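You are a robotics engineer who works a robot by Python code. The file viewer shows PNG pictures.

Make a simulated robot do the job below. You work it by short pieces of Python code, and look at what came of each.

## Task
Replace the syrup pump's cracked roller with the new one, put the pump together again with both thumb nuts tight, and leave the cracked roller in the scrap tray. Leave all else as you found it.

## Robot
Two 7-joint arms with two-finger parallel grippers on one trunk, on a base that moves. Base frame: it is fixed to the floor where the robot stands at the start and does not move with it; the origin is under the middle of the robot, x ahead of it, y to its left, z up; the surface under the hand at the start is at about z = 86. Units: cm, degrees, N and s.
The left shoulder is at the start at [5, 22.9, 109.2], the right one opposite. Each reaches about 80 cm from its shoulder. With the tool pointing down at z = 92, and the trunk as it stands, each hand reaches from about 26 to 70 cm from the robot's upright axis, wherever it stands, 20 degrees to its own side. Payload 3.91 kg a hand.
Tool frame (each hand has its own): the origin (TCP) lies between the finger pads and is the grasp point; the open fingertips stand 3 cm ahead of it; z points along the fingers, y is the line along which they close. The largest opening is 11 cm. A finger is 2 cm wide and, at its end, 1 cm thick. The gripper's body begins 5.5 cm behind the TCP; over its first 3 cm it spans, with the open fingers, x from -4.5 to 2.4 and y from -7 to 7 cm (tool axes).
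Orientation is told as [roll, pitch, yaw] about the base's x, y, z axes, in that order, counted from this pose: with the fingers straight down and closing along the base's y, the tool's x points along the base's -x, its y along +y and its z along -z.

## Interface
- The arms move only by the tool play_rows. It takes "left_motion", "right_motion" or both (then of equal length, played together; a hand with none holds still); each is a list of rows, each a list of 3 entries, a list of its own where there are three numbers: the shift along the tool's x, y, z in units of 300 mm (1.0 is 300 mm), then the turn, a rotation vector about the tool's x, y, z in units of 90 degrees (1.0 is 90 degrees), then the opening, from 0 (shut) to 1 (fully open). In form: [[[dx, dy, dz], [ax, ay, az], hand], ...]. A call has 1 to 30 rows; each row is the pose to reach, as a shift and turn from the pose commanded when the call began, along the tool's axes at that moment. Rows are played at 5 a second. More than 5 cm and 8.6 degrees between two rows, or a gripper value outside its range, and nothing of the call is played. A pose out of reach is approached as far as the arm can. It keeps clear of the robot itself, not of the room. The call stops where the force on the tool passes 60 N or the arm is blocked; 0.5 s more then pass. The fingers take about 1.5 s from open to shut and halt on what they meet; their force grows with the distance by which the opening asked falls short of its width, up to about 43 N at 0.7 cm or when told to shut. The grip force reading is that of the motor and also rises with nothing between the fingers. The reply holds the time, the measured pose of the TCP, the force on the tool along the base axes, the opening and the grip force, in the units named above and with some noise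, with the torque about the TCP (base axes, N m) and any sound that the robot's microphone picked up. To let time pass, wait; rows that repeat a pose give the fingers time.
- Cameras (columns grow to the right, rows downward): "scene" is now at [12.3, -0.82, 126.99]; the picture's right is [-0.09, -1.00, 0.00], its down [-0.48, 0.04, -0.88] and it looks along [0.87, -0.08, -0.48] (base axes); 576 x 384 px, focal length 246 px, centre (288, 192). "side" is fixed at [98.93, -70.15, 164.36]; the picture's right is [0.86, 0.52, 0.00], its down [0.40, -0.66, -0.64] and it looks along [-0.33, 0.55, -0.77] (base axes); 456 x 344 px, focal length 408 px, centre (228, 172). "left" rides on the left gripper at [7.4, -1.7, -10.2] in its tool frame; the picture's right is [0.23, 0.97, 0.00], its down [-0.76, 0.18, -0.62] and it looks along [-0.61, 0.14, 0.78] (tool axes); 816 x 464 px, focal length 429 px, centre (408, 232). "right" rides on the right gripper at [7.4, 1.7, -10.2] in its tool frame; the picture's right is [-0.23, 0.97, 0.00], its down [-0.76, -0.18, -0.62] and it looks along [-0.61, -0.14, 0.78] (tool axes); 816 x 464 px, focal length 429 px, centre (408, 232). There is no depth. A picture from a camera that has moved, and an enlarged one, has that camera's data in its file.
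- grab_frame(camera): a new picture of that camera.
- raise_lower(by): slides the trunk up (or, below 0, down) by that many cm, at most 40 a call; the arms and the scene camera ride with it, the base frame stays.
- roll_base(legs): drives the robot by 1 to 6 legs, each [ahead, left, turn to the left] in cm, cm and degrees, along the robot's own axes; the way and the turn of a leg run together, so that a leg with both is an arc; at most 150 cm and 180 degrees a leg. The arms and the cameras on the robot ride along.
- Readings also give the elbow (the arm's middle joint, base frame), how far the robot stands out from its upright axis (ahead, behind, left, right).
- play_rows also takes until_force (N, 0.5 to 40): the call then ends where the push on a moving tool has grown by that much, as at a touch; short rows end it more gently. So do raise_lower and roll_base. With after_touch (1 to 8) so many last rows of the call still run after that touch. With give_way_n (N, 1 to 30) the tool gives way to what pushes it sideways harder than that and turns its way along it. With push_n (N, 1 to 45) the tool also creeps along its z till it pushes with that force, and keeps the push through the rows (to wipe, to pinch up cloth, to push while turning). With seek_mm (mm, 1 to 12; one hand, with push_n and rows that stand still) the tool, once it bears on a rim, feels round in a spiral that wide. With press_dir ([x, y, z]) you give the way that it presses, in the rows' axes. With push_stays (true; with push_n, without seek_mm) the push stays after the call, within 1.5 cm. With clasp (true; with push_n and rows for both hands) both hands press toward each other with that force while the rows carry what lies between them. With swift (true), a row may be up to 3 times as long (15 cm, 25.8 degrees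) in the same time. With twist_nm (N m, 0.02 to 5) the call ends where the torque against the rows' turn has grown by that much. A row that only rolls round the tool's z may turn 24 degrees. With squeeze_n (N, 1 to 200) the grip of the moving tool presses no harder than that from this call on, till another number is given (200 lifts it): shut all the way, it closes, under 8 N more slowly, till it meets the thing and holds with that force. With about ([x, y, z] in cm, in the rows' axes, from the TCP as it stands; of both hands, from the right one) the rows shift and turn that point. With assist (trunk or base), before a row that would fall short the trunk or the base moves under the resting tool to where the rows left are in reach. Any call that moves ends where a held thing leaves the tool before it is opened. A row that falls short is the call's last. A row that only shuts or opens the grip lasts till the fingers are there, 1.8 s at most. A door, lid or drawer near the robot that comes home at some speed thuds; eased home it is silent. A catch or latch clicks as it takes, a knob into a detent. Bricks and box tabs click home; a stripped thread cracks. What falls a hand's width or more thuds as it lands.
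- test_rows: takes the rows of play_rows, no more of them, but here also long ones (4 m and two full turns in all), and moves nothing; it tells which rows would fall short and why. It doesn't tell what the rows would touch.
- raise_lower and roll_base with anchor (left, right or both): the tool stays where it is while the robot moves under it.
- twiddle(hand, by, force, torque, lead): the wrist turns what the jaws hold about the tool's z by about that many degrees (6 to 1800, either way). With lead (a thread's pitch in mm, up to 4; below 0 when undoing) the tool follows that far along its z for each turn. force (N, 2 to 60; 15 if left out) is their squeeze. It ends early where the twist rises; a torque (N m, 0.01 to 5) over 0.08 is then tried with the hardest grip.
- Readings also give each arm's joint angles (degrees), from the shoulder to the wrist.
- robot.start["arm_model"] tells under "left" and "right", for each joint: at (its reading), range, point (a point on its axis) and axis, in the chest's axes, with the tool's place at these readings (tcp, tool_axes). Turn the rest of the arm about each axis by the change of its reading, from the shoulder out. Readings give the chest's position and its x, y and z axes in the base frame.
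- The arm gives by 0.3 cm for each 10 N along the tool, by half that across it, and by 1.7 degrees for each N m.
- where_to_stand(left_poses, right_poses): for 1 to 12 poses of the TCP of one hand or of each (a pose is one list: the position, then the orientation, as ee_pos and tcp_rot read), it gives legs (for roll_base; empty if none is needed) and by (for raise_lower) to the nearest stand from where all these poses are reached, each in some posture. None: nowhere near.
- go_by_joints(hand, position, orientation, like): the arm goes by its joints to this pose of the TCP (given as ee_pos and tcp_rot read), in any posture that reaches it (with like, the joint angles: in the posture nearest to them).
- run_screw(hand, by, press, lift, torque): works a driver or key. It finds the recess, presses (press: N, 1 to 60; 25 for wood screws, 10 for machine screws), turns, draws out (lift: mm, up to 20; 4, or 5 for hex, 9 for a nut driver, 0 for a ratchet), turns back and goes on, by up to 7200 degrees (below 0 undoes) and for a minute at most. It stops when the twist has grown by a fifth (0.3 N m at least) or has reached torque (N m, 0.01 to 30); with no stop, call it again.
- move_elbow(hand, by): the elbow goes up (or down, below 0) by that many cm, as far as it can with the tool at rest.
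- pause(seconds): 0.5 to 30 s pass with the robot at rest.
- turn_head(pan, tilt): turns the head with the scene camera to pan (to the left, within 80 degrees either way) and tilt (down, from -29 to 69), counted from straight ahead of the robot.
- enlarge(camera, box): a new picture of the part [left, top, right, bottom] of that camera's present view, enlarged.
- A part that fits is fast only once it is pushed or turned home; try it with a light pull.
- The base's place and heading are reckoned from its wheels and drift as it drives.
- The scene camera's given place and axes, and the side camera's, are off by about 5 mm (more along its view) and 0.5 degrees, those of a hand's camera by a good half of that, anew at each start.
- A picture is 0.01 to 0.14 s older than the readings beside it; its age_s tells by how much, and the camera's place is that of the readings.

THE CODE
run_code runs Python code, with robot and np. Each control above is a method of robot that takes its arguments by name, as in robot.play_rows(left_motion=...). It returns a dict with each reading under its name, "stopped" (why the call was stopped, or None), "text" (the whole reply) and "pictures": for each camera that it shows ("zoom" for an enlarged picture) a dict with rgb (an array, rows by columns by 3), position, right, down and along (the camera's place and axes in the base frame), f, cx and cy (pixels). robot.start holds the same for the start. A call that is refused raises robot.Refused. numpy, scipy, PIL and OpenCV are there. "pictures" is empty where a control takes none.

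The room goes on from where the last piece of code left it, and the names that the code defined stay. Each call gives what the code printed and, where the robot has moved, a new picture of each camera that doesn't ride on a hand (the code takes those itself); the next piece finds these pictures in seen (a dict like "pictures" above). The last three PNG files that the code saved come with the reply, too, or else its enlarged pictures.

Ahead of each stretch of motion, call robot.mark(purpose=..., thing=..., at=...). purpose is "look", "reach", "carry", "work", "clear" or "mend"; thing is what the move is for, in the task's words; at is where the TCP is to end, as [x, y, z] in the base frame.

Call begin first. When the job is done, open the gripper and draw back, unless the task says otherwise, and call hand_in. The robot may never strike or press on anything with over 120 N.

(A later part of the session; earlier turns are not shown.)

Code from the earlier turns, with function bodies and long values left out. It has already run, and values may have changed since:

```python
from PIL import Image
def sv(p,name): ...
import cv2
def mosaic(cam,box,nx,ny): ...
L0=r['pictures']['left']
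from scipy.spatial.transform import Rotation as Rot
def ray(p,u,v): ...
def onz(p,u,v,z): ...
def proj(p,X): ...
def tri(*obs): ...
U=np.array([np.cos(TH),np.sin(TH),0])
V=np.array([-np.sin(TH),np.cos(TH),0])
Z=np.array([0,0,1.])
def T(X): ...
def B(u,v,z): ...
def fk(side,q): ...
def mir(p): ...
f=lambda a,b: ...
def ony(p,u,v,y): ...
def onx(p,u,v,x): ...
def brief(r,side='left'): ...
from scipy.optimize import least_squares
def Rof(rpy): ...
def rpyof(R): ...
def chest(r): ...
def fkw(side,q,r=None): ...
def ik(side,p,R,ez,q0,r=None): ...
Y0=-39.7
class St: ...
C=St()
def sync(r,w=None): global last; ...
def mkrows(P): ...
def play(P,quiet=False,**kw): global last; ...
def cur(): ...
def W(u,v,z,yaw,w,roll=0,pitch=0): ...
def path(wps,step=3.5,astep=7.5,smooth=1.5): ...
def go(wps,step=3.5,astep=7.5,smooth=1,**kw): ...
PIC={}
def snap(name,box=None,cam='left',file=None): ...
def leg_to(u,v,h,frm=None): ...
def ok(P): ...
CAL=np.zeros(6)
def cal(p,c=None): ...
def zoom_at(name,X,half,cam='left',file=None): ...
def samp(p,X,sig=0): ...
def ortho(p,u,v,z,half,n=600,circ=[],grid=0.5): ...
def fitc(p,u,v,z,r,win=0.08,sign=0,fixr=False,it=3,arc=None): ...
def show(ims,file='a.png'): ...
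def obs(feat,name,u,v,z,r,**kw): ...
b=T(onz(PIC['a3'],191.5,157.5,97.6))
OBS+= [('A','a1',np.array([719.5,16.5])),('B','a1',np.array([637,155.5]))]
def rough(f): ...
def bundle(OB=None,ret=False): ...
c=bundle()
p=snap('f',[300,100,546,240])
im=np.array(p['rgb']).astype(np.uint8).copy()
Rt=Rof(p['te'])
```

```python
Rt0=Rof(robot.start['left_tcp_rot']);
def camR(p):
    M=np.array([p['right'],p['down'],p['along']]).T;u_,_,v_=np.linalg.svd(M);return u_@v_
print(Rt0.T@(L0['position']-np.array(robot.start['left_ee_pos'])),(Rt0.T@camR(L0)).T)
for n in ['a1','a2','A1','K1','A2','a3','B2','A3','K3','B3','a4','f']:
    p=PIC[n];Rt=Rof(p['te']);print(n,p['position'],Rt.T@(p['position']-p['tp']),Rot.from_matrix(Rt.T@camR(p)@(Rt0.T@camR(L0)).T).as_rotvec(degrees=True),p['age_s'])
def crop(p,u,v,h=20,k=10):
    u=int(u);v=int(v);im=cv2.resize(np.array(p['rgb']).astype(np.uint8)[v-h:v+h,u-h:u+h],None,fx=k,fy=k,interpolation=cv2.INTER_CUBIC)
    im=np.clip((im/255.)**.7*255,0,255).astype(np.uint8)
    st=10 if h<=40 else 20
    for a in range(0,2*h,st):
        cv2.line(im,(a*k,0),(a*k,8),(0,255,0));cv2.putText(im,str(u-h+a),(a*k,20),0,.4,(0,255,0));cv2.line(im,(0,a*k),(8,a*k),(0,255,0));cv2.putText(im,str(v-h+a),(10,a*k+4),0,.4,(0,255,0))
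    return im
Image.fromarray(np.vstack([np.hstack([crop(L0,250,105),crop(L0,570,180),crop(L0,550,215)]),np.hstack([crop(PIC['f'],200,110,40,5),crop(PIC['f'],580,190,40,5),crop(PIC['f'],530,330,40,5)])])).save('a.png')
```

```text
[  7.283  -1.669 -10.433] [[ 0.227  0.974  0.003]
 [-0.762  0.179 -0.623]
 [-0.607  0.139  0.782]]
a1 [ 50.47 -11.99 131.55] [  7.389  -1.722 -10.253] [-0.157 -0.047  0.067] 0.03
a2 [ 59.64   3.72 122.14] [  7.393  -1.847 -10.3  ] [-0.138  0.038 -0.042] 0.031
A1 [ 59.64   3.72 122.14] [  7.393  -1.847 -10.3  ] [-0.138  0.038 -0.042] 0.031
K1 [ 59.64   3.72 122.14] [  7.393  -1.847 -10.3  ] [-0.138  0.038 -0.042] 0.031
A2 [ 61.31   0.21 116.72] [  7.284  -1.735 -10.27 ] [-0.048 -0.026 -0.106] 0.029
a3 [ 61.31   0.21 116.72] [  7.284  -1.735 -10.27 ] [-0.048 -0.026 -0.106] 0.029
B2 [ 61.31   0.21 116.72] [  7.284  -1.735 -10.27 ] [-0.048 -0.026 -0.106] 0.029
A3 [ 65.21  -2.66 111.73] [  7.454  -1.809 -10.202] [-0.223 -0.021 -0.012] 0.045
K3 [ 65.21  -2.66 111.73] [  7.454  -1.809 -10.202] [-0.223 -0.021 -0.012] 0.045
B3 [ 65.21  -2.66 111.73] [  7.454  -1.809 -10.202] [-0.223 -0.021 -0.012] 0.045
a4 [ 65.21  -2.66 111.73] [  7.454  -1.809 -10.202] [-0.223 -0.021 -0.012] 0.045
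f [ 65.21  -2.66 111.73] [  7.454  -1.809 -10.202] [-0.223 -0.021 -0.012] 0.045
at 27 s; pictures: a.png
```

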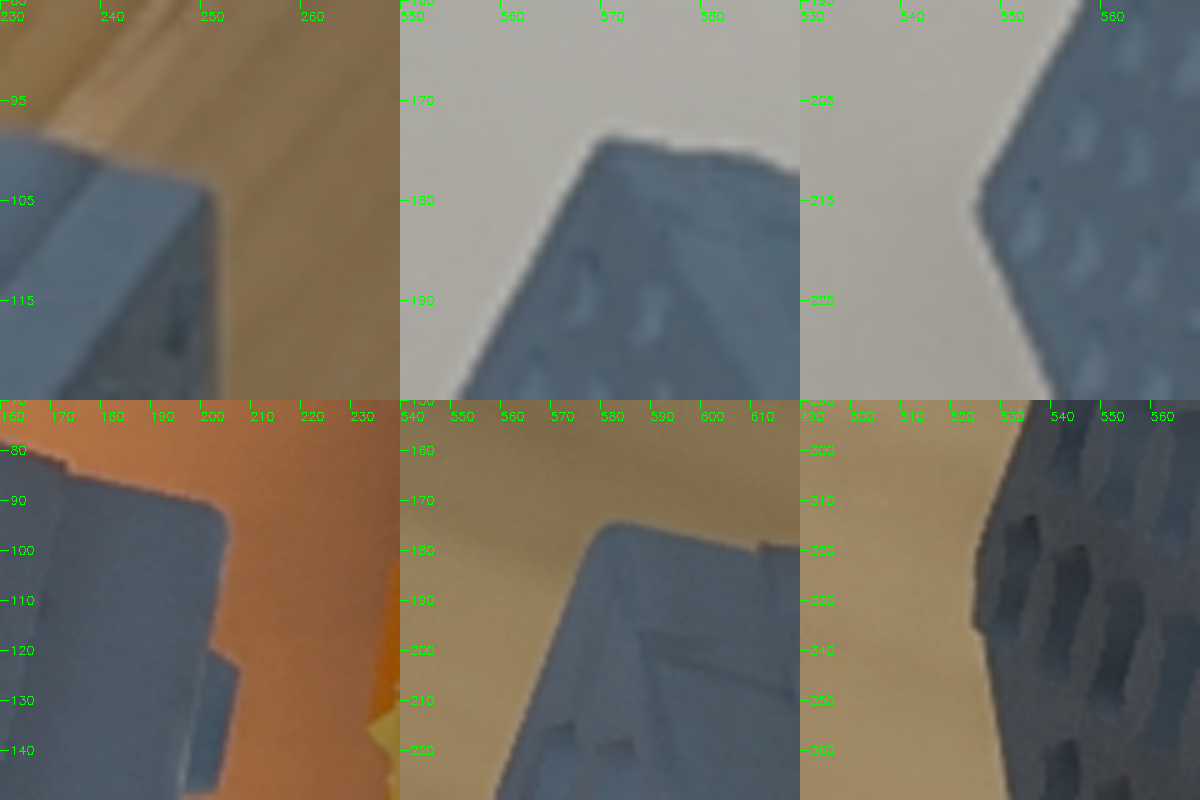

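```python
_ps=[PIC[n] for n in['a1','a2','A2','A3']]+[dict(L0,tp=np.array(robot.start['left_ee_pos']),te=np.array(robot.start['left_tcp_rot']))]
MP=np.mean([Rof(p['te']).T@(p['position']-p['tp']) for p in _ps]+[np.array([7.4,-1.7,-10.2])]*3,0)
MR=Rot.from_matrix([Rof(p['te']).T@camR(p) for p in _ps]).mean().as_matrix();print(MP)
def toolpose(p):
    R2=camR(p)@MR.T;R1=Rof(p['te']);R=Rot.from_matrix([R1,R2]).mean().as_matrix()
    return (p['tp']+p['position']-R2@MP)/2,R
ADJ={}
def vkey(p): return tuple(np.round(p['position'],2))
def mounted(p,t,R,c):
    q=dict(p);Rc=R@Rot.from_rotvec(np.radians(c[3:6])).as_matrix()@MR
    q['position']=t+R@(MP+c[:3]);q['right'],q['down'],q['along']=Rc.T;q['cam']='cal';q['t']=t;q['R']=R;return q
def cal(p,c=None,adj=None):
    if p.get('cam')!='left':return p
    if 'tr' not in p:p['tr']=toolpose(p)
    t,R=p['tr'];adj=ADJ.get(vkey(p),np.zeros(6)) if adj is None else adj
    return mounted(p,t+adj[:3],Rot.from_rotvec(np.radians(adj[3:])).as_matrix()@R,CAL if c is None else c)
def intool(p,c=None): return mounted(p,np.zeros(3),np.eye(3),CAL if c is None else c)
FING=[(L0,10.98,1,-1,(251.5,103.3)),(L0,10.98,1,1,(569.8,173.3)),(L0,10.98,-1,1,(547,215)),(PIC['f'],3.8,1,-1,(207,91.5)),(PIC['f'],3.8,1,1,(579.5,173)),(PIC['f'],3.8,-1,1,(522,325))]
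FEAT={}
def bundle(apply=True):
    global CAL
    OB=OBS
    fs=sorted({o[0] for o in OB if sum(q[0]==o[0] for q in OB)>1});vs=sorted({vkey(PIC[o[1]]) for o in OB});nf=len(fs)
    x0=np.r_[CAL,1,.06,3,np.concatenate([tri(*[(cal(PIC[n]),*uv) for g,n,uv in OB if g==f])[0] for f in fs]),np.zeros(6*len(vs))]
    def res(x):
        A_=x[9+3*nf:].reshape(-1,6);F=x[9:9+3*nf].reshape(-1,3)
        out=[x[:3]/0.25,x[3:6]/0.3,(x[6:9]-[1,.06,3])/[.1,.04,.03],(A_/[.04,.04,.04,.08,.08,.08]).ravel()]
        for p,w,sx,sy,uv in FING:
            o,d=ray(intool(p,x[:6]),*uv);out.append(np.cross(np.array([sx*x[6],sy*(w/2+x[7]),x[8]])-o,d)/0.02)
        for f,n,uv in OB:
            if f not in fs:continue
            o,d=ray(cal(PIC[n],x[:6],A_[vs.index(vkey(PIC[n]))]),*uv)
            out.append(np.cross(F[fs.index(f)]-o,d)/0.008)
        for a_,b_ in [('A','B'),('sA','sB')]:
            if a_ in fs and b_ in fs:out.append([(F[fs.index(a_)][2]-F[fs.index(b_)][2])/0.01])
        return np.concatenate(out)
    s=least_squares(res,x0);sd=np.sqrt(np.diag(np.linalg.inv(s.jac.T@s.jac)))
    print('cal',s.x[:9],'sd',sd[:6],'cost',s.cost,len(s.fun)-len(x0))
    for i,f in enumerate(fs):FEAT[f]=T(s.x[9+3*i:12+3*i]);print(f,FEAT[f],sd[9+3*i:12+3*i])
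    if apply:
        CAL=s.x[:6].copy()
        for k,a in zip(vs,s.x[9+3*nf:].reshape(-1,6)):ADJ[k]=a
    print(s.x[9+3*nf:].reshape(-1,6))
bundle()
q=cal(PIC['A3']);print(T(q['t']),rpyof(q['R']),'cmd',T(C.p),C.e)
```

```text
[  7.376  -1.735 -10.257]
cal [-0.046 -0.164 -0.062 -0.005  0.017 -0.195  0.97   0.064  3.001] sd [0.063 0.06  0.062 0.197 0.187 0.148] cost 2.7112526854552352 34
A [ 9.669 -9.025 97.423] [0.042 0.046 0.12 ]
B [21.125 -8.903 97.424] [0.09  0.055 0.121]
K [15.395 -8.971 97.101] [0.074 0.043 0.146]
[[-0.009  0.012 -0.011  0.015  0.012  0.014]
 [ 0.01  -0.009  0.009 -0.013 -0.015  0.028]
 [-0.001 -0.003  0.002  0.007  0.01  -0.042]]
[  9.471  -9.007 101.546] [ 0.167 -0.306 60.355] cmd [  9.55  -9.03 101.6 ] [ 0.   0.  60.3]
at 27 s; pictures: none, as the robot has not moved
```

```python
r=go([W(9.70,-9.03,99.5,100,3.4)],step=1.2)
def look_nut(name,u,v,z=97.42):
    p=zoom_at(name,B(u,v,z),2.0);q=cal(p);f=fitc(p,u,v,z,0.325,win=0.1,sign=1)
    tip=q['t']+q['R'][:,2]*(q['t'][2]-z+0.5)
    print('nut',f,'axis',T(tip),'tcp z',q['t'][2],'rpy',rpyof(q['R']));return f,T(tip)
look_nut('A4',9.67,-9.02)
zoom_at('g2',B(10,-9,97),3,'scene','c.png');sv(PIC['A4'],'a.png')
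```

```text
t 27.4 stop None | pos [67.61, 4.65, 99.31] T [ 9.729 -8.884 99.31 ] rot [-0.3, 0.0, 60.4] F [-0.8, 0.5, 0.4] M [0.0, -0.05, -0.01] w 3.53 gf 0.0 
   q [53.1, 77.9, -51.8, 94.3, -97.1, 92.2, -73.4] elbowT [-20.454  -7.753 117.39 ] chest [6.68, -13.17, 121.06] base [6.45, -13.16, -32.1]
    left joints allow a turn about the tool's z of : [90.0, -240.0]
    stops so far : 1
nut [ 9.706 -9.046  0.327  0.001] axis [ 9.704 -8.926 96.92 ] tcp z 99.33155456625998 rpy [-0.252  0.013 60.413]
at 27 s; pictures: scene, side, c.png, a.png
```

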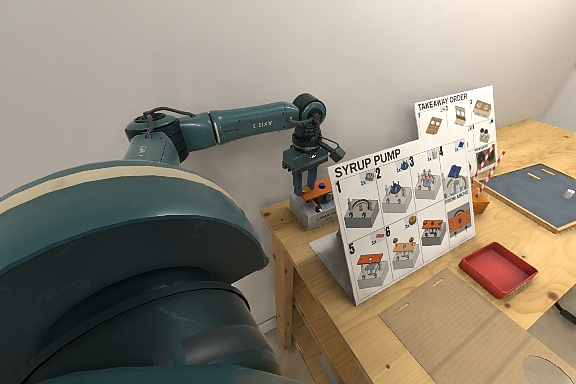

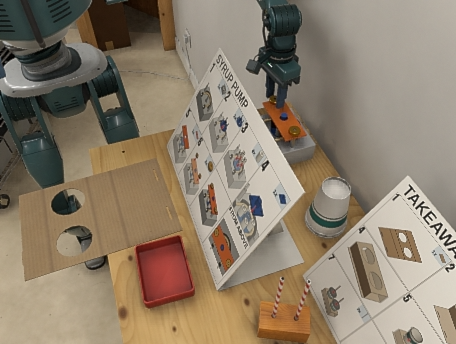

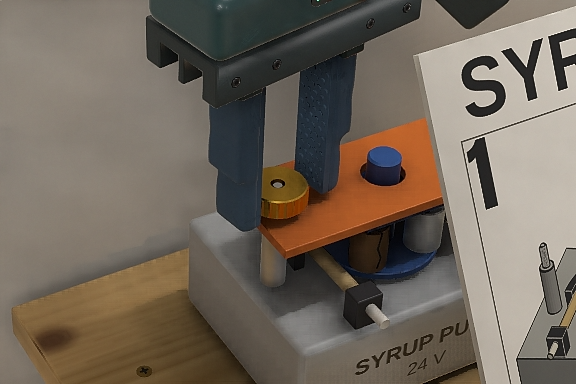

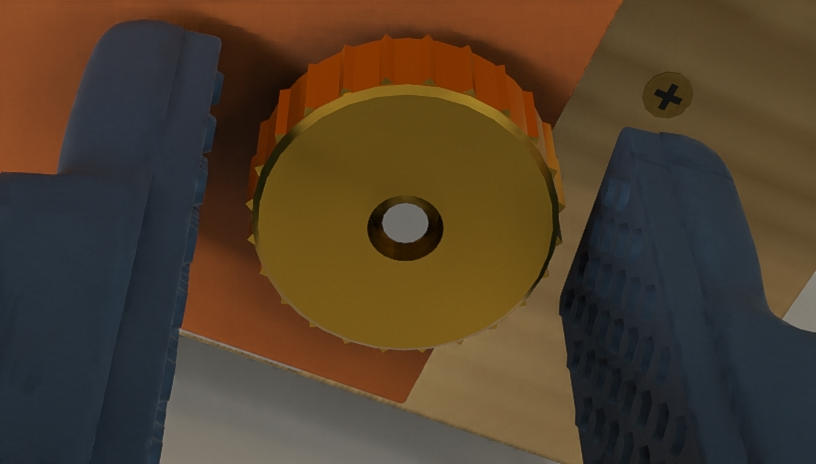

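```python
OBS.append(('A','A4',proj(cal(PIC['A4']),B(9.706,-9.046,97.42))))
snap('ref',[245,85,335,175],'side')
r=play([W(9.69,-9.11,99.55,100,3.0),W(9.69,-9.11,99.55,100,0)],squeeze_n=30)
robot.mark(purpose='work',thing='near thumb nut',at=list(C.p))
r=robot.twiddle(hand='left',by=-90,force=30,torque=0.6,lead=-0.8);last=r;brief(r)
look_nut('A5',9.67,-9.02);sv(PIC['A5'],'a.png')
```

```text
t 28.4 stop None | pos [67.54, 4.48, 99.38] T [ 9.783 -9.06  99.38 ] rot [-0.3, 0.0, 60.4] F [0.1, -1.3, 0.2] M [0.03, -0.04, 0.01] w 2.55 gf 27.3 
   q [53.2, 78.0, -51.7, 94.6, -97.0, 92.4, -73.2] elbowT [-20.454  -7.753 117.39 ] chest [6.68, -13.18, 121.06] base [6.45, -13.16, -32.1]
    left joints allow a turn about the tool's z of : [90.0, -240.0]
    stops so far : 1
t 32.1 stop None | pos [67.6, 4.38, 99.55] T [ 9.893 -9.099 99.55 ] rot [0.0, 0.1, 150.3] F [-0.3, 0.2, 0.7] M [-0.01, -0.03, 0.03] w 4.05 gf 0.2 
   q [47.2, 76.3, -43.8, 94.1, -99.0, 94.7, 16.2] elbowT [-20.124  -7.713 116.45 ] chest [6.67, -13.17, 121.07] base [6.45, -13.16, -32.1]
    left_mean force : [-0.13, 0.26, 0.09]
    right_mean force : [-0.02, -0.05, 0.11]
    stops so far : 1
    fingers rolled : -90.0
    strokes : 2
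nut [ 9.635 -9.066  0.326  0.025] axis [ 9.891 -9.114 96.92 ] tcp z 99.47079780853339 rpy [  0.019   0.098 150.373]
at 32 s; pictures: scene, side, a.png
```

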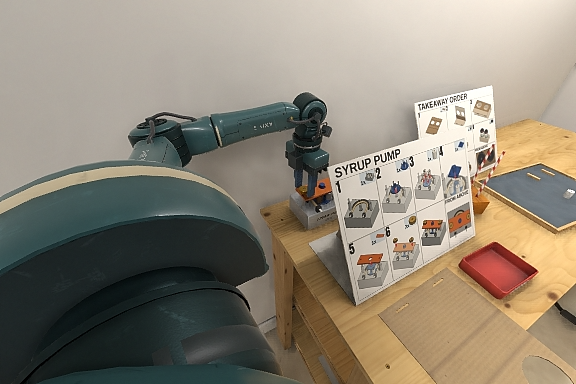

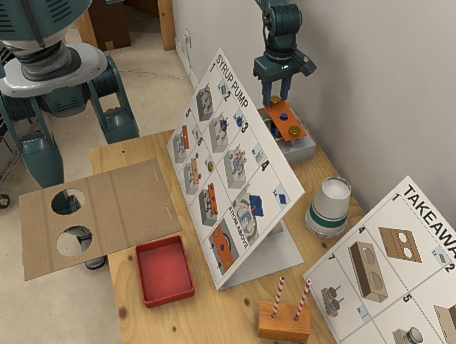

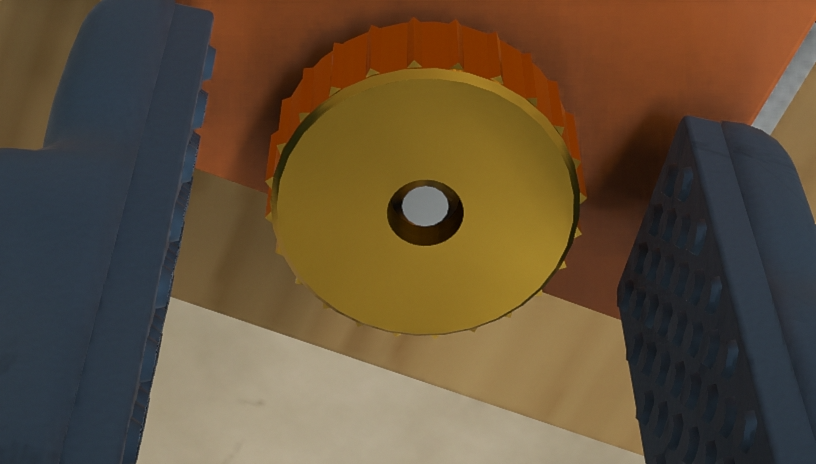

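```python
print(fitc(PIC['A5'],9.635,-9.066,97.42,0.325,win=0.04))
C.e=np.array([0,0,190+Y0]);C.p=B(9.8,-9.1,99.55);C.w=4.05
def spin(yaw,w,start=None,st=23):
    x=(cur() if start is None else start).copy();n=int(np.ceil(abs(yaw+Y0-x[5])/st));out=[]
    for a in np.linspace(x[5],yaw+Y0,n+1)[1:]:
        y=x.copy();y[5]=a;y[6]=w;out.append(y)
    return out
def mod(x,dz=0,w=None,du=0,dv=0,dyaw=0):
    y=np.array(x,float).copy();y[:3]+=dz*Z+du*U+dv*V;y[5]+=dyaw
    if w is not None:y[6]=w
    return y
def FT(r):
    f=np.array(r.get('left_mean force',r['left_force']));return np.array([f@U,f@V,f[2]])
def line(tag,r): print(tag,'t',r['t'],'T',T(r['left_ee_pos']),r['left_tcp_rot'],'F',FT(r),'M',r['left_ft_torque'],'w',r['left_grip_width'],r['left_grip_force'],'elb',T(r['left_elbow']).round(1),[ (k,r[k]) for k in r if 'sound' in k or 'heard' in k])
P=spin(20,3.4);P.append(W(9.7,-9.07,99.55,20,3.4))
r=play(P,quiet=True,squeeze_n=15);line('back',r);look_nut('A6',9.68,-9.04)
P=[mod(cur(),w=0)];P+=spin(200,0,P[-1])
r=play(P,quiet=True);line('turned',r)
x=cur();r=play([mod(x,.2)]*3,quiet=True);line('pull',r);look_nut('A7',9.68,-9.04,97.48)
show([PIC['A6']['rgb'],PIC['A7']['rgb']])
```

```text
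[ 9.686 -9.053  0.341  0.016]
back t 34.2 T [ 9.803 -8.927 99.59 ] [-0.2, -0.1, -19.6] F [ 0.909 -0.155 -0.4  ] M [-0.02, -0.04, 0.0] w 3.43 0.1 elb [-20.4  -7.5 116.8] []
nut [ 9.61  -9.05   0.327  0.001] axis [ 9.726 -8.962 96.92 ] tcp z 99.5239618557696 rpy [ -0.215  -0.058 -19.623]
turned t 37.3 T [ 9.785 -8.968 99.64 ] [0.0, -0.2, 160.5] F [-4.229 -1.951  1.8  ] M [0.0, 0.09, -0.02] w 2.62 12.5 elb [-19.8  -8.1 116.1] []
pull t 37.9 T [ 9.785 -8.968 99.64 ] [-0.1, -0.2, 160.2] F [-0.493 -0.032  0.04 ] M [0.0, -0.01, 0.02] w 2.62 11.8 elb [-20.3  -7.7 116.3] []
nut [ 9.751 -8.992  0.263  0.012] axis [ 9.719 -9.019 96.98 ] tcp z 99.6087818366073 rpy [ -0.086  -0.166 160.173]
at 38 s; pictures: scene, side, a.png
```

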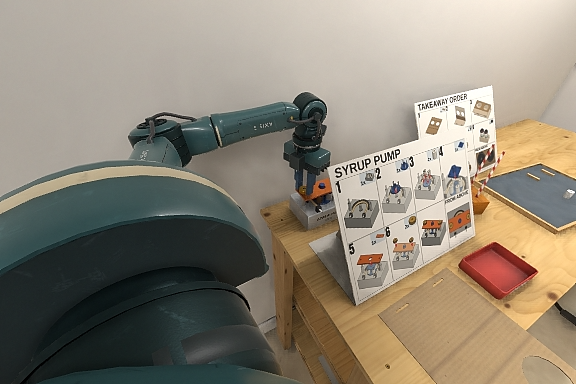

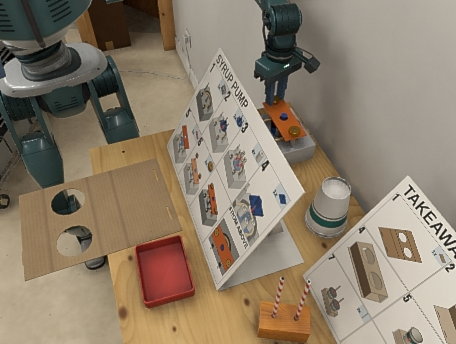

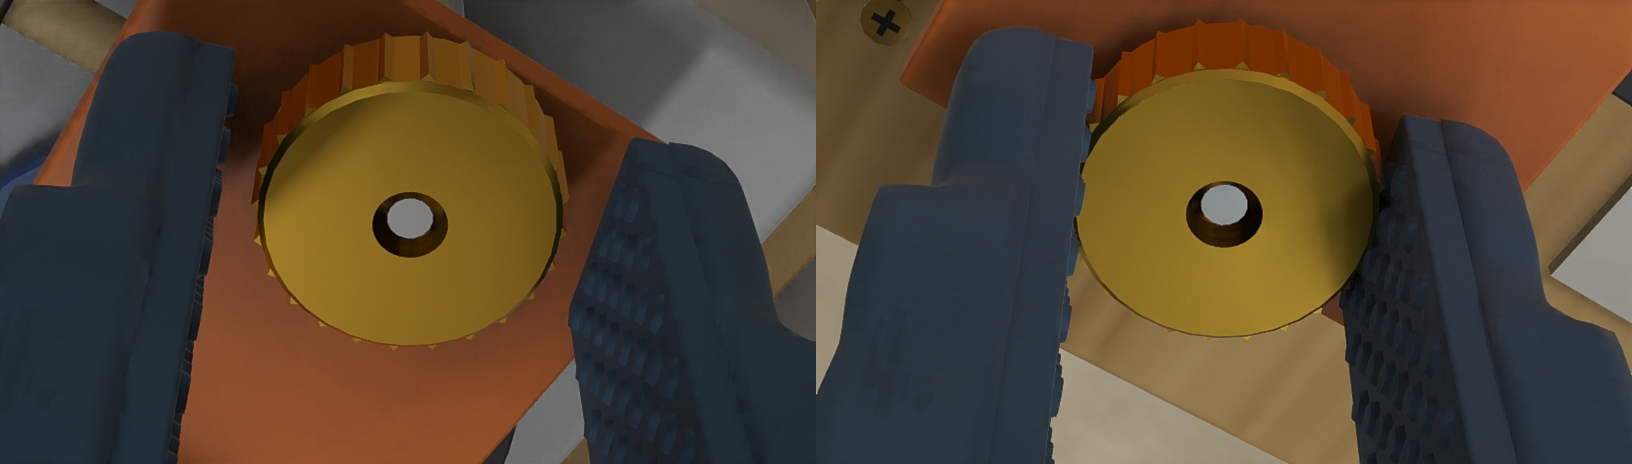

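```python
def nutdepth(name,u,v,z):
    p=PIC[name];q=cal(p);im=ortho(p,u,v,z,0.7,280).astype(int)
    m=((im.min(2)>70)&(im[...,2]>0.8*im[...,0])).astype(np.uint8)
    f=fitc(p,u,v,z,0.327,win=0.08,sign=1,fixr=True)
    ys,xs=np.nonzero(m)
    if len(xs)<50: return f,None
    su=u-0.7+(xs.mean()+.5)/200;sv_=v+0.7-(ys.mean()+.5)/200
    c=T(q['position']);h=np.array([f[0]-c[0],f[1]-c[1]]);L=np.linalg.norm(h);off=(np.array([f[0]-su,f[1]-sv_])@h)/L
    return f,round(off*(c[2]-z)/(L-off),3),round(np.sqrt(len(xs)/np.pi)/200,3)
for n,u,v in [('A3',9.67,-9.02),('A4',9.7,-9.05),('A5',9.68,-9.05),('A6',9.61,-9.05),('A7',9.7,-9.0)]:print(n,nutdepth(n,u,v,97.42))
show([ortho(PIC[n],9.68,-9.04,97.42,0.7,350,grid=.2) for n in['A4','A5','A6','A7']])
a=snap('ref2',[245,85,335,175],'side');show([PIC['ref']['rgb'],a['rgb']],'b.png')
```

```text
A3 (array([ 9.668, -9.026,  0.327,  0.003]), np.float64(0.088), np.float64(0.197))
A4 (array([ 9.706, -9.046,  0.327,  0.001]), np.float64(0.09), np.float64(0.195))
A5 (array([ 9.653, -9.068,  0.327,  0.022]), np.float64(0.481), np.float64(0.197))
A6 (array([ 9.61 , -9.05 ,  0.327,  0.001]), np.float64(0.112), np.float64(0.197))
A7 (array([ 9.791, -8.98 ,  0.327,  0.001]), np.float64(0.163), np.float64(0.199))
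at 38 s; pictures: a.png, b.png
```

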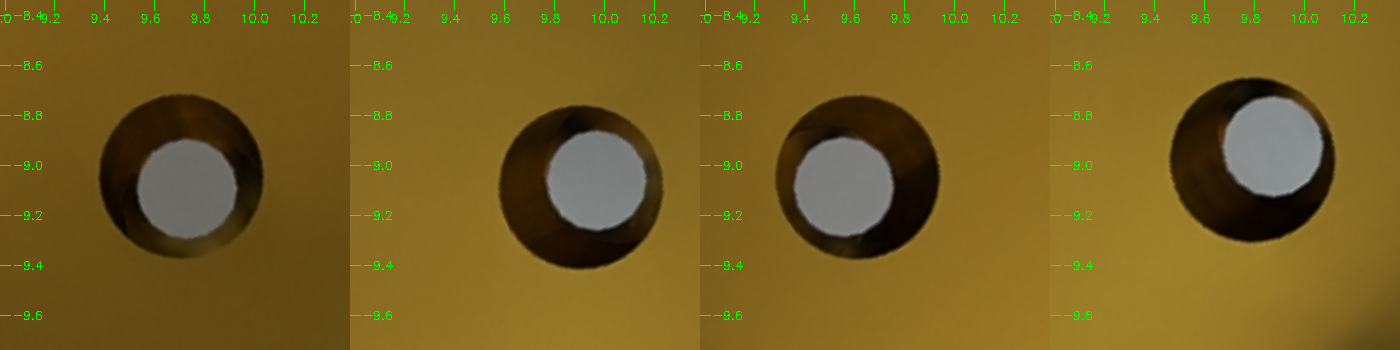

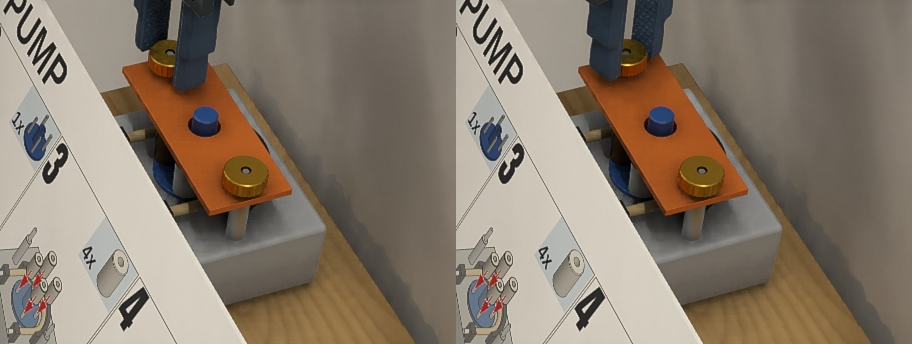

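```python
def nut_in_tool(name,ztool=2.0):
    # nut's top face as seen in the tool frame; scale from its rim gives the depth
    p=snap(name,[338,133,476,211]);q=cal(p);X=T(q['t']+q['R']@[0,0,ztool])
    im=ortho(p,X[0],X[1],X[2],0.8,160).astype(float);m=(im[...,0]<0.62*np.median(im[...,0]))|(im[...,2]>0.8*im[...,0])
    ys,xs=np.nonzero(m);u=X[0]-.8+(xs.mean()+.5)/100;v=X[1]+.8-(ys.mean()+.5)/100
    d=nutdepth(name,u,v,X[2]);return (q['R'].T@(B(d[0][0],d[0][1],X[2])-q['t']))[:2],d[0][3],d[1:]
def undo(u,v,z,n,tag):
    for i in range(n):
        P=[mod(cur(),w=3.4),W(u,v,z,C.e[2]-Y0-7,3.4)];P+=spin(20,3.4,P[-1]);P.append(mod(P[-1],w=0));P+=spin(200,0,P[-1]);P+=[mod(P[-1],.45)]*3
        r=play(P,quiet=True);line(f'stroke {i}',r);print('   ',nut_in_tool(tag+str(i)));z+=0.05
        if r['stopped'] or FT(r)[2]>-2:break
    return z
zA=undo(9.68,-9.09,99.6,2,'uA')
show([PIC['uA0']['rgb'],PIC.get('uA1',PIC['uA0'])['rgb']])
```

```text
stroke 0 t 43.7 T [ 9.867 -8.926 99.64 ] [0.1, 0.0, 160.5] F [ 2.27  -1.482 -6.87 ] M [-0.04, -0.02, 0.0] w 2.62 12.4 elb [-20.3  -7.7 116.3] []
    (array([ 0.072, -0.03 ]), np.float64(0.0013852255105255562), (np.float64(0.21), np.float64(0.195)))
stroke 1 t 50.5 T [ 9.653 -9.012 99.87 ] [0.0, -0.2, 160.1] F [-0.107 -1.077 -7.75 ] M [-0.01, 0.0, -0.04] w 2.62 12.6 elb [-20.3  -7.7 116.3] []
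    (array([ 0.2  , -0.038]), np.float64(0.0024481810833662243), (np.float64(0.252), np.float64(0.189)))
at 51 s; pictures: scene, side, a.png
```

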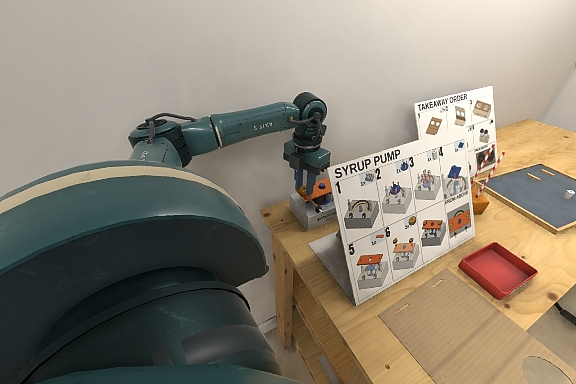

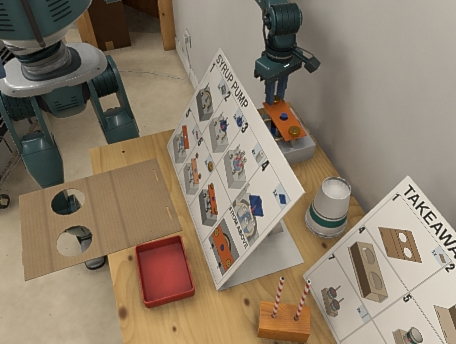

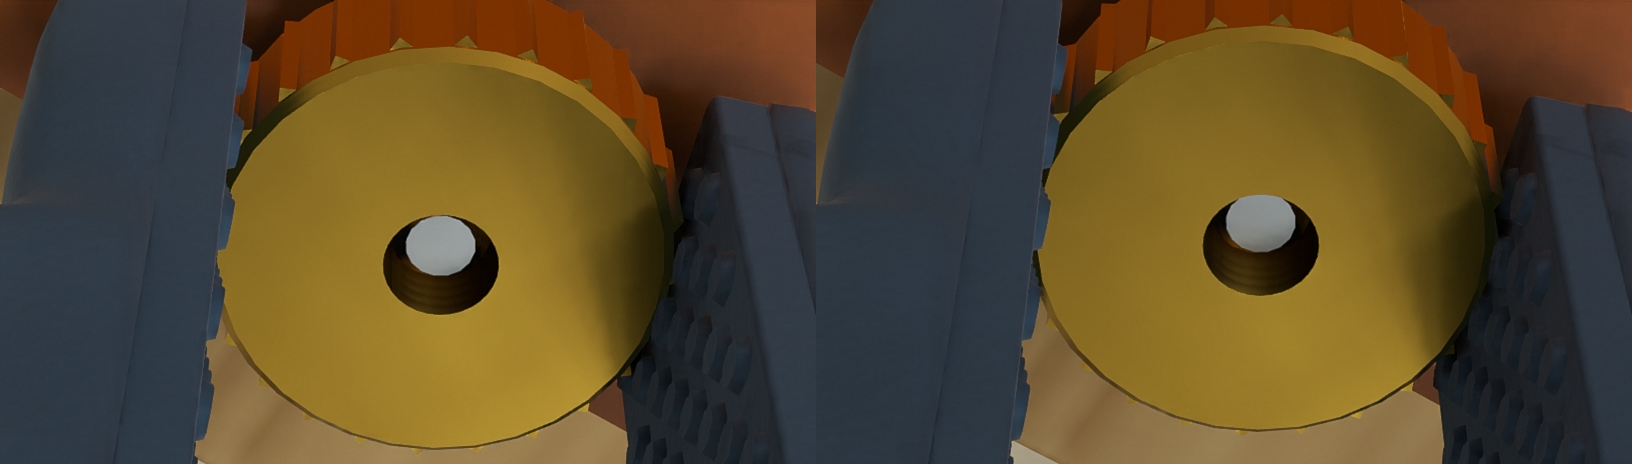

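```python
def pumpshift():
    a=snap('ref2',[245,85,335,175],'side');g=lambda p:cv2.cvtColor(np.array(p['rgb']).astype(np.uint8),cv2.COLOR_RGB2GRAY).astype(np.float32)[215:320,215:345]
    return np.round(cv2.phaseCorrelate(g(PIC['ref']),g(a),cv2.createHanningWindow((130,105),cv2.CV_32F))[0],2)
def undo(u,v,z,n,tag):
    for i in range(n):
        P=[mod(cur(),w=3.4),W(u,v,z,C.e[2]-Y0-7,3.4)];P+=spin(20,3.4,P[-1]);P.append(mod(P[-1],w=0));P+=spin(200,0,P[-1]);P+=[mod(P[-1],.42)]*3
        r=play(P,quiet=True);line(f'stroke {i}',r);print('   ',nut_in_tool(tag));z+=0.05
        if r['stopped'] or FT(r)[2]>-2:break
    return z
print(pumpshift())
zA=undo(9.70,-9.09,zA,8,'uA');print(zA,pumpshift())
sv(PIC['uA'],'a.png');zoom_at('g2',B(10,-9,97),3,'scene','c.png');
```

```text
[ 0.48 -0.03]
stroke 0 t 56.7 T [ 9.669 -8.986 99.87 ] [0.1, 0.1, 160.4] F [ 3.117 -0.921 -7.47 ] M [-0.05, -0.05, -0.04] w 2.62 13.9 elb [-20.2  -7.4 116. ] []
    (array([ 0.133, -0.028]), np.float64(0.0014740094392196035), (np.float64(0.301), np.float64(0.176)))
stroke 1 t 63.1 T [ 9.802 -8.863 99.71 ] [0.1, 0.2, 160.7] F [ 3.808  0.783 -7.82 ] M [-0.04, -0.05, -0.03] w 2.59 12.5 elb [-20.4  -7.8 115.6] []
    (array([ 0.019, -0.019]), np.float64(0.0014060024941749127), (np.float64(0.358), np.float64(0.152)))
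stroke 2 t 69.7 T [ 9.685 -8.973 99.8  ] [-0.1, -0.2, 160.3] F [-0.648 -0.018 -7.6  ] M [-0.01, -0.01, 0.03] w 2.59 12.7 elb [-20.3  -7.9 115.6] []
    (array([ 0.126, -0.027]), np.float64(2.5770676454928143e-05), (np.float64(0.442), np.float64(0.095)))
stroke 3 t 76.2 T [ 9.753 -8.929 99.9  ] [-0.2, 0.0, 160.3] F [-0.3   -0.405 -7.58 ] M [-0.05, 0.04, -0.01] w 2.59 12.4 elb [-20.1  -7.8 115.4] []
    (array([ 0.137, -0.032]), np.float64(0.0013062886774862226), (np.float64(0.526), np.float64(0.028)))
stroke 4 t 82.7 T [  9.549  -8.981 100.35 ] [0.2, 0.3, 160.3] F [ 0.407  0.104 -0.62 ] M [0.01, 0.0, 0.01] w 2.59 11.6 elb [-20.   -7.7 115.4] []
    (array([ 0.206, -0.037]), np.float64(0.0024955750774224295), (None,))
99.94999999999997 [ 0.43 -0.06]
at 83 s; pictures: scene, side, a.png, c.png
```

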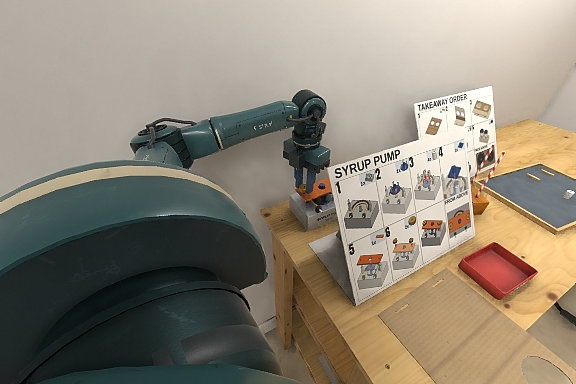

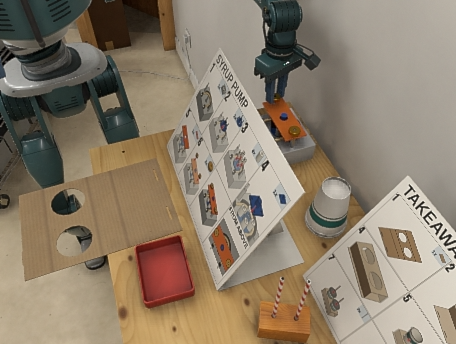

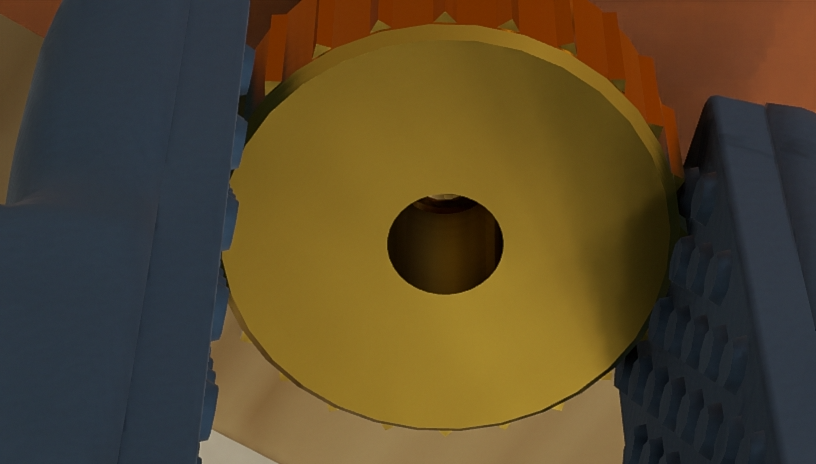

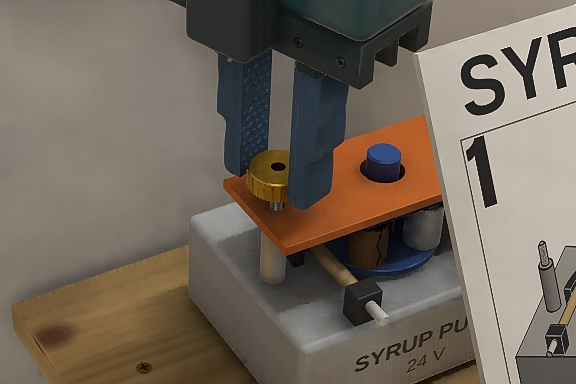

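```python
X,e=tri((cal(PIC['A4']),667,95),(cal(PIC['A7']),886-816,20),(cal(PIC['f']),576.5,84.5),(cal(PIC['a3']),497.3,49.8));print('screw',T(X),e)
robot.mark(purpose='carry',thing='near thumb nut',at=list(B(4.2,-5.8,89.2)))
x=cur()
P=[mod(x,.5),mod(x,1.2),mod(x,1.9,du=-.3,dyaw=-3),W(7.5,-8,102.2,191,0),W(5.2,-6.6,101,185,0),W(4.3,-5.9,98.5,181,0),W(4.2,-5.8,95.5,180,0),W(4.2,-5.8,92.8,180,0),W(4.2,-5.8,91.2,180,0),W(4.2,-5.8,90.6,180,0)]
if ok(P):
    r=play(P)
    zoom_at('g2',B(7,-8,94),9,'scene','c.png');snap('h',file='a.png');zoom_at('g1',B(9,-7,98),7,'side','b.png')
```

```text
screw [ 4.062 -6.641 86.029] [0.024 0.083 0.07  0.004]
t 85.1 stop None | pos [65.18, 10.78, 90.61] T [ 3.943 -5.72  90.61 ] rot [0.0, 0.0, 140.4] F [0.7, 0.9, -0.1] M [0.01, 0.03, 0.02] w 2.59 gf 12.3 
   q [25.0, 85.1, -42.1, 94.5, -96.0, 73.4, 0.9] elbowT [-24.537  -7.36  118.32 ] chest [6.69, -13.24, 121.24] base [6.45, -13.16, -32.1]
    left joints allow a turn about the tool's z of : [170.0, -170.0]
    stops so far : 1
at 85 s; pictures: scene, side, c.png, a.png, b.png
```

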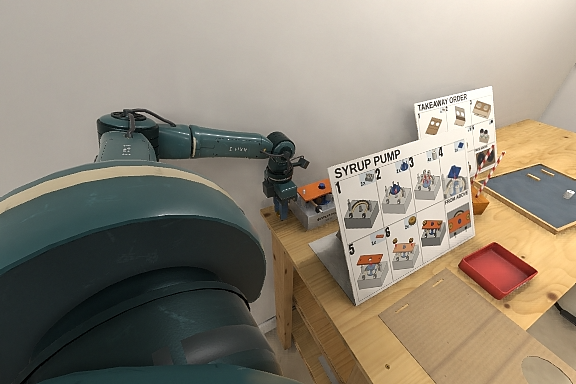

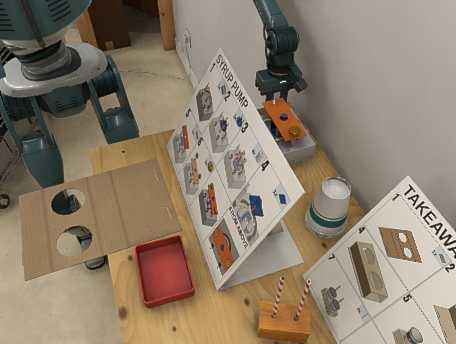

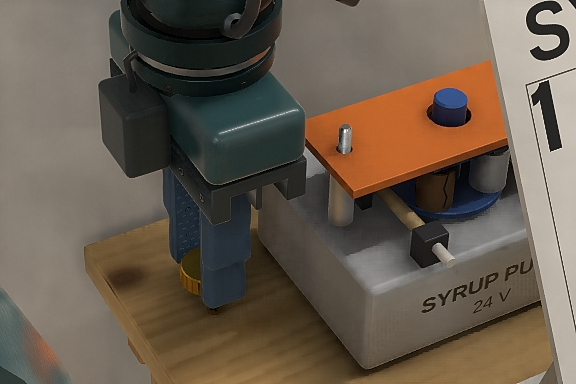

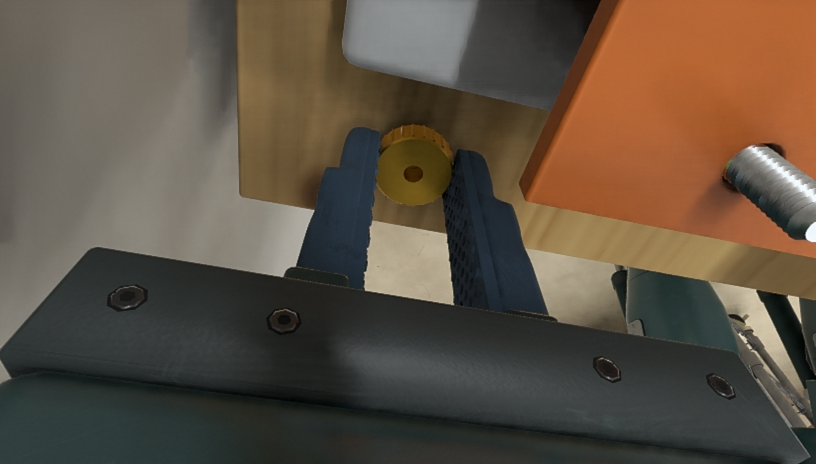

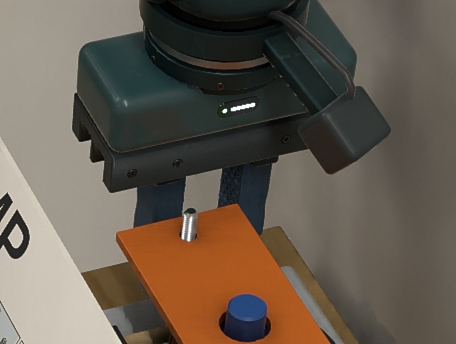

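```python
def touch(zmin,step=0.15,f=2.5,first=0,**kw):
    x=cur();d=x[2]-zmin;zs=np.arange(first+step,d+step/2,step)
    r=play([mod(x,-a) for a in zs],until_force=f,**kw);return r
r=touch(88.9,0.15,2.5,first=0.4)
print(r['text'])
snap('h',[308,110,508,224],file='a.png');zoom_at('g2',B(4,-6,87.5),3,'scene','c.png');
```

```text
t 86.8 stop stopped in row 6 (left hand): the force on the tool changed by as much as was asked; the commanded pose now lies on the row's line, as far along as the tool got | pos [65.39, 10.63, 89.55] T [ 4.201 -5.702 89.55 ] rot [0.0, 0.1, 140.4] F [0.2, 0.9, 0.5] M [0.01, 0.01, 0.0] w 2.59 gf 12.8 
   q [24.6, 84.1, -42.5, 93.7, -96.9, 72.6, 0.8] elbowT [-23.962  -7.442 117.62 ] chest [6.68, -13.24, 121.23] base [6.45, -13.16, -32.1]
    left joints allow a turn about the tool's z of : [170.0, -170.0]
    stops so far : 1
    stopped in row 6 (left hand) : the force on the tool changed by as much as was asked; the commanded pose now lies on the row's line, as far along as the tool got
t: 86.8
left_ee_pos: [65.39, 10.63, 89.55]
left_tcp_rot: [0.0, 0.1, 140.4]
left_force: [0.2, 0.9, 0.5]
left_ft_torque: [0.01, 0.01, 0.0]
left_grip_width: 2.59
left_grip_force: 12.8
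left_joint angles: [24.6, 84.1, -42.5, 93.7, -96.9, 72.6, 0.8]
left_elbow: [42.61, 27.28, 117.62]
right_ee_pos: [33.01, -45.47, 123.92]
right_tcp_rot: [-0.1, -0.1, -32.3]
right_force: [0.0, -0.3, -0.1]
right_ft_torque: [0.02, -0.02, 0.02]
right_grip_width: 11.0
right_grip_force: 0.0
right_joint angles: [106.5, 33.7, -69.9, 101.0, -69.1, 115.1, -105.5]
right_elbow: [11.67, -62.2, 129.26]
left joints allow a turn about the tool's z of: [170.0, -170.0]
trunk travel left (down, up): [-43.3, 7.0]
robot x, y, heading: [6.45, -13.16, -32.1]
stands out: [47.0, 29.5, 58.9, 45.3]
chest position: [6.68, -13.24, 121.23]
chest axes: [[0.8444, -0.5357, 0.0], [0.5357, 0.8444, 0.0], [-0.0001, 0.0, 1.0]]
head pan, tilt: [55.1, 38.0]
stops so far: 1
stopped in row 6 (left hand): the force on the tool changed by as much as was asked; the commanded pose now lies on the row's line, as far along as the tool got
at 87 s; pictures: scene, side, a.png, c.png
```

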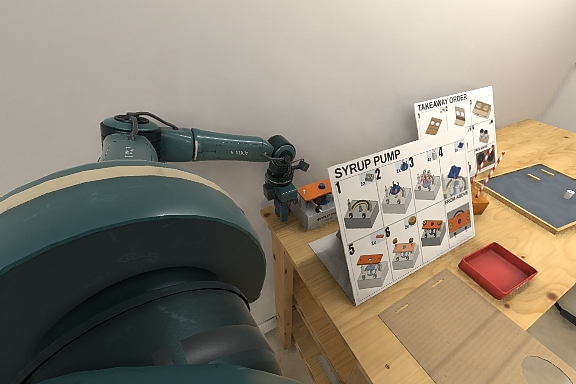

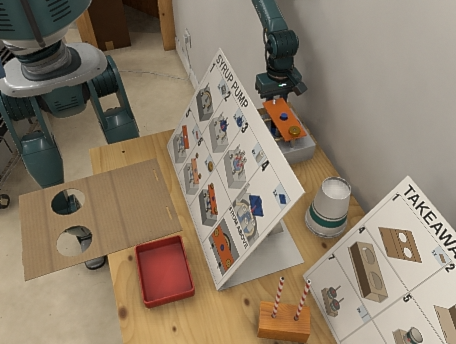

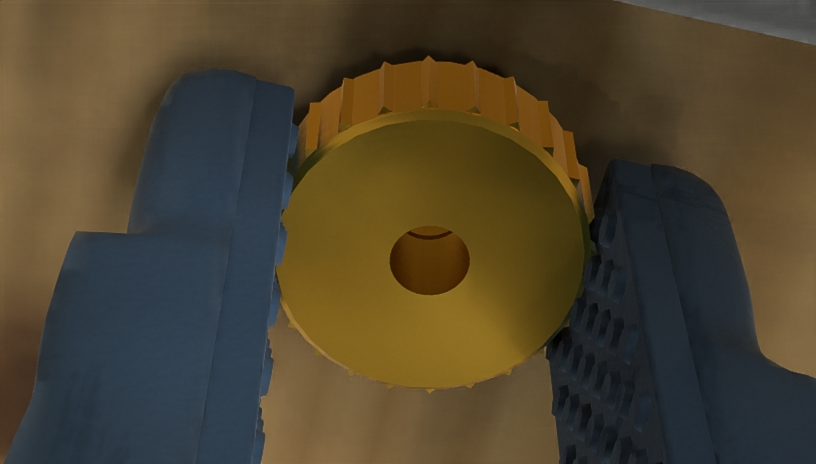

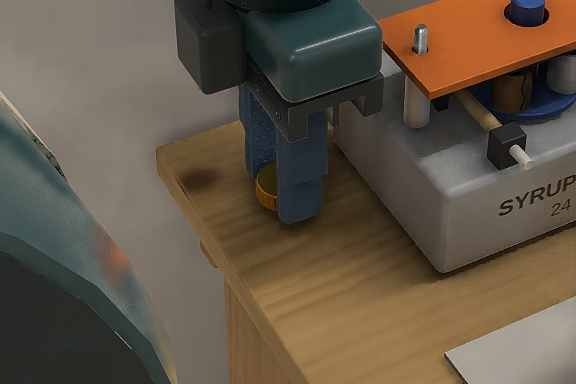

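```python
import re
def play(P,quiet=False,**kw):
    global last
    P=np.array(P,float)
    for i in range(0,len(P),30):
        Q=P[i:i+30];x0=cur();r=robot.play_rows(left_motion=mkrows(Q),**kw);last=r
        if r['stopped'] or 'out of reach' in r['text']:
            m=re.search(r'row (\d+)',r['stopped'] or '')
            if m and "row's line" in r['stopped']:
                k=int(m.group(1));K=np.vstack([x0,Q[:k]]);y=np.r_[r['left_ee_pos'],r['left_tcp_rot']];y[5]=K[-1,5]+(y[5]-K[-1,5]+180)%360-180
                s=np.linspace(0,k,200*k+1);D=np.stack([np.interp(s,np.arange(k+1),K[:,j]) for j in range(7)],1)
                b=D[(((D[:,:6]-y)*[1,1,1,.1,.1,.1])**2).sum(1).argmin()];C.p=b[:3].copy();C.e=b[3:6].copy();C.w=Q[k-1][6]
            else: sync(r,Q[(int(m.group(1)) if m else len(Q))-1][6])
            print('STOP',r['stopped'] or r['text']);line('',r);return r
        C.p=Q[-1][:3].copy();C.e=Q[-1][3:6].copy();C.w=Q[-1][6]
        for k in r:
            if k not in robot.start and not any(w in k for w in['mean force','joints allow','stops so far']):print('  !',k,r[k])
    if not quiet:line('',r)
    return r
x=W(4.2,-5.8,89.55,180,0);C.p=x[:3];C.e=x[3:6]
robot.mark(purpose='clear',thing='near thumb nut',at=list(B(4.2,-5.8,92)))
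play([mod(cur(),-.08,w=3.7)],quiet=True)
robot.mark(purpose='reach',thing='far thumb nut',at=list(B(21.15,-8.9,99.5)))
P=path([W(4.2,-5.8,95,180,3.7),W(5,-6.5,102.5,150,3.7),W(19,-8.5,103,50,3.7),W(21.15,-8.95,101.6,20,3.7)],astep=8.3)
if ok(P):
    play(P);zoom_at('B4',B(21.13,-8.9,97.42),2.0);print(nutdepth('B4',21.13,-8.9,97.42));print(T(cal(PIC['B4'])['t']))
    show([ortho(PIC['B4'],21.13,-8.9,97.42,1.8)]);zoom_at('g2',B(7,-8,92),8,'scene','c.png');
```

```text
t 92.3 T [ 21.203  -8.742 101.65 ] [0.0, -0.4, -19.9] F [-0.422  0.039  0.3  ] M [-0.01, 0.03, 0.03] w 3.67 0.2 elb [ -8.3 -11.7 114.4] []
(array([21.244, -8.845,  0.327,  0.001]), np.float64(0.092), np.float64(0.2))
[ 21.143  -8.735 101.658]
at 92 s; pictures: scene, side, a.png, c.png
```

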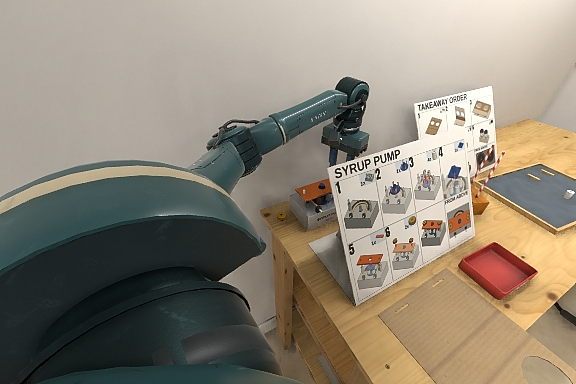

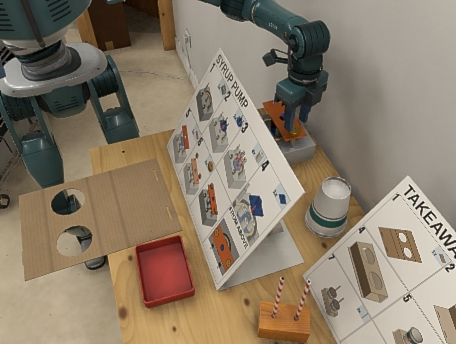

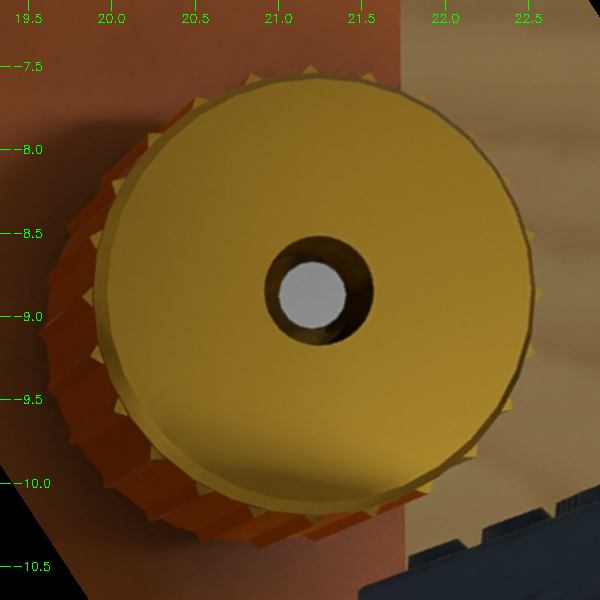

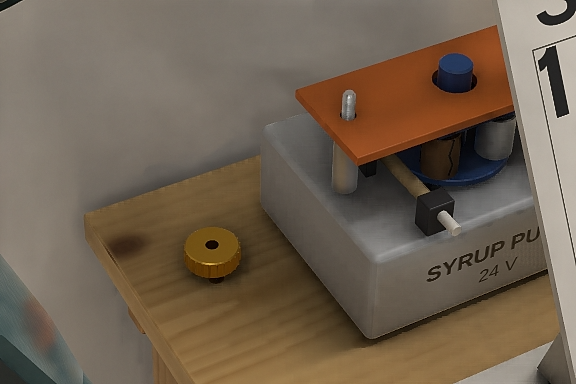

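```python
uB,vB=21.24,-9.03
play([W(uB,vB,100.6,20,3.5),W(uB,vB,99.9,20,3.4),W(uB,vB,99.55,20,3.4)]);print(nut_in_tool('h'))
robot.mark(purpose='work',thing='far thumb nut',at=list(C.p))
play([mod(cur(),w=0)],squeeze_n=35)
play(spin(32,0,st=6));print(nut_in_tool('h'))
play(spin(200,0));print(nut_in_tool('h'));sv(PIC['h'],'a.png');print(pumpshift())
```

```text
t 93.3 T [21.325 -8.966 99.44 ] [0.4, -0.1, -19.8] F [-0.245 -1.113 -0.3  ] M [-0.03, -0.01, -0.02] w 3.37 0.1 elb [ -8.2 -12.5 113.9] []
(array([0.119, 0.03 ]), np.float64(0.0012651222726955957), (np.float64(0.091), np.float64(0.197)))
 t 94.1 T [21.375 -8.885 99.64 ] [0.1, -0.3, -19.8] F [-0.278  0.523 -0.11 ] M [0.04, -0.02, 0.01] w 2.56 33.7 elb [ -8.  -12.1 113.6] []
 t 95.1 T [21.389 -8.887 99.64 ] [-0.1, 0.0, -7.7] F [ 0.269 -0.167 -0.4  ] M [0.04, 0.06, -0.04] w 2.56 33.6 elb [ -8.2 -12.5 113.8] []
(array([ 0.167, -0.043]), np.float64(0.0026397831441914432), (np.float64(0.092), np.float64(0.195)))
 t 97.1 T [21.418 -8.875 99.69 ] [-0.1, 0.3, 160.6] F [ 2.141  1.648 -1.6  ] M [-0.05, -0.05, -0.02] w 2.56 33.7 elb [ -7.2 -13.9 111. ] []
(array([ 0.169, -0.045]), np.float64(0.00390172351214918), (np.float64(0.138), np.float64(0.195)))
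[ 0.5 -0.1]
at 97 s; pictures: scene, side, a.png
```

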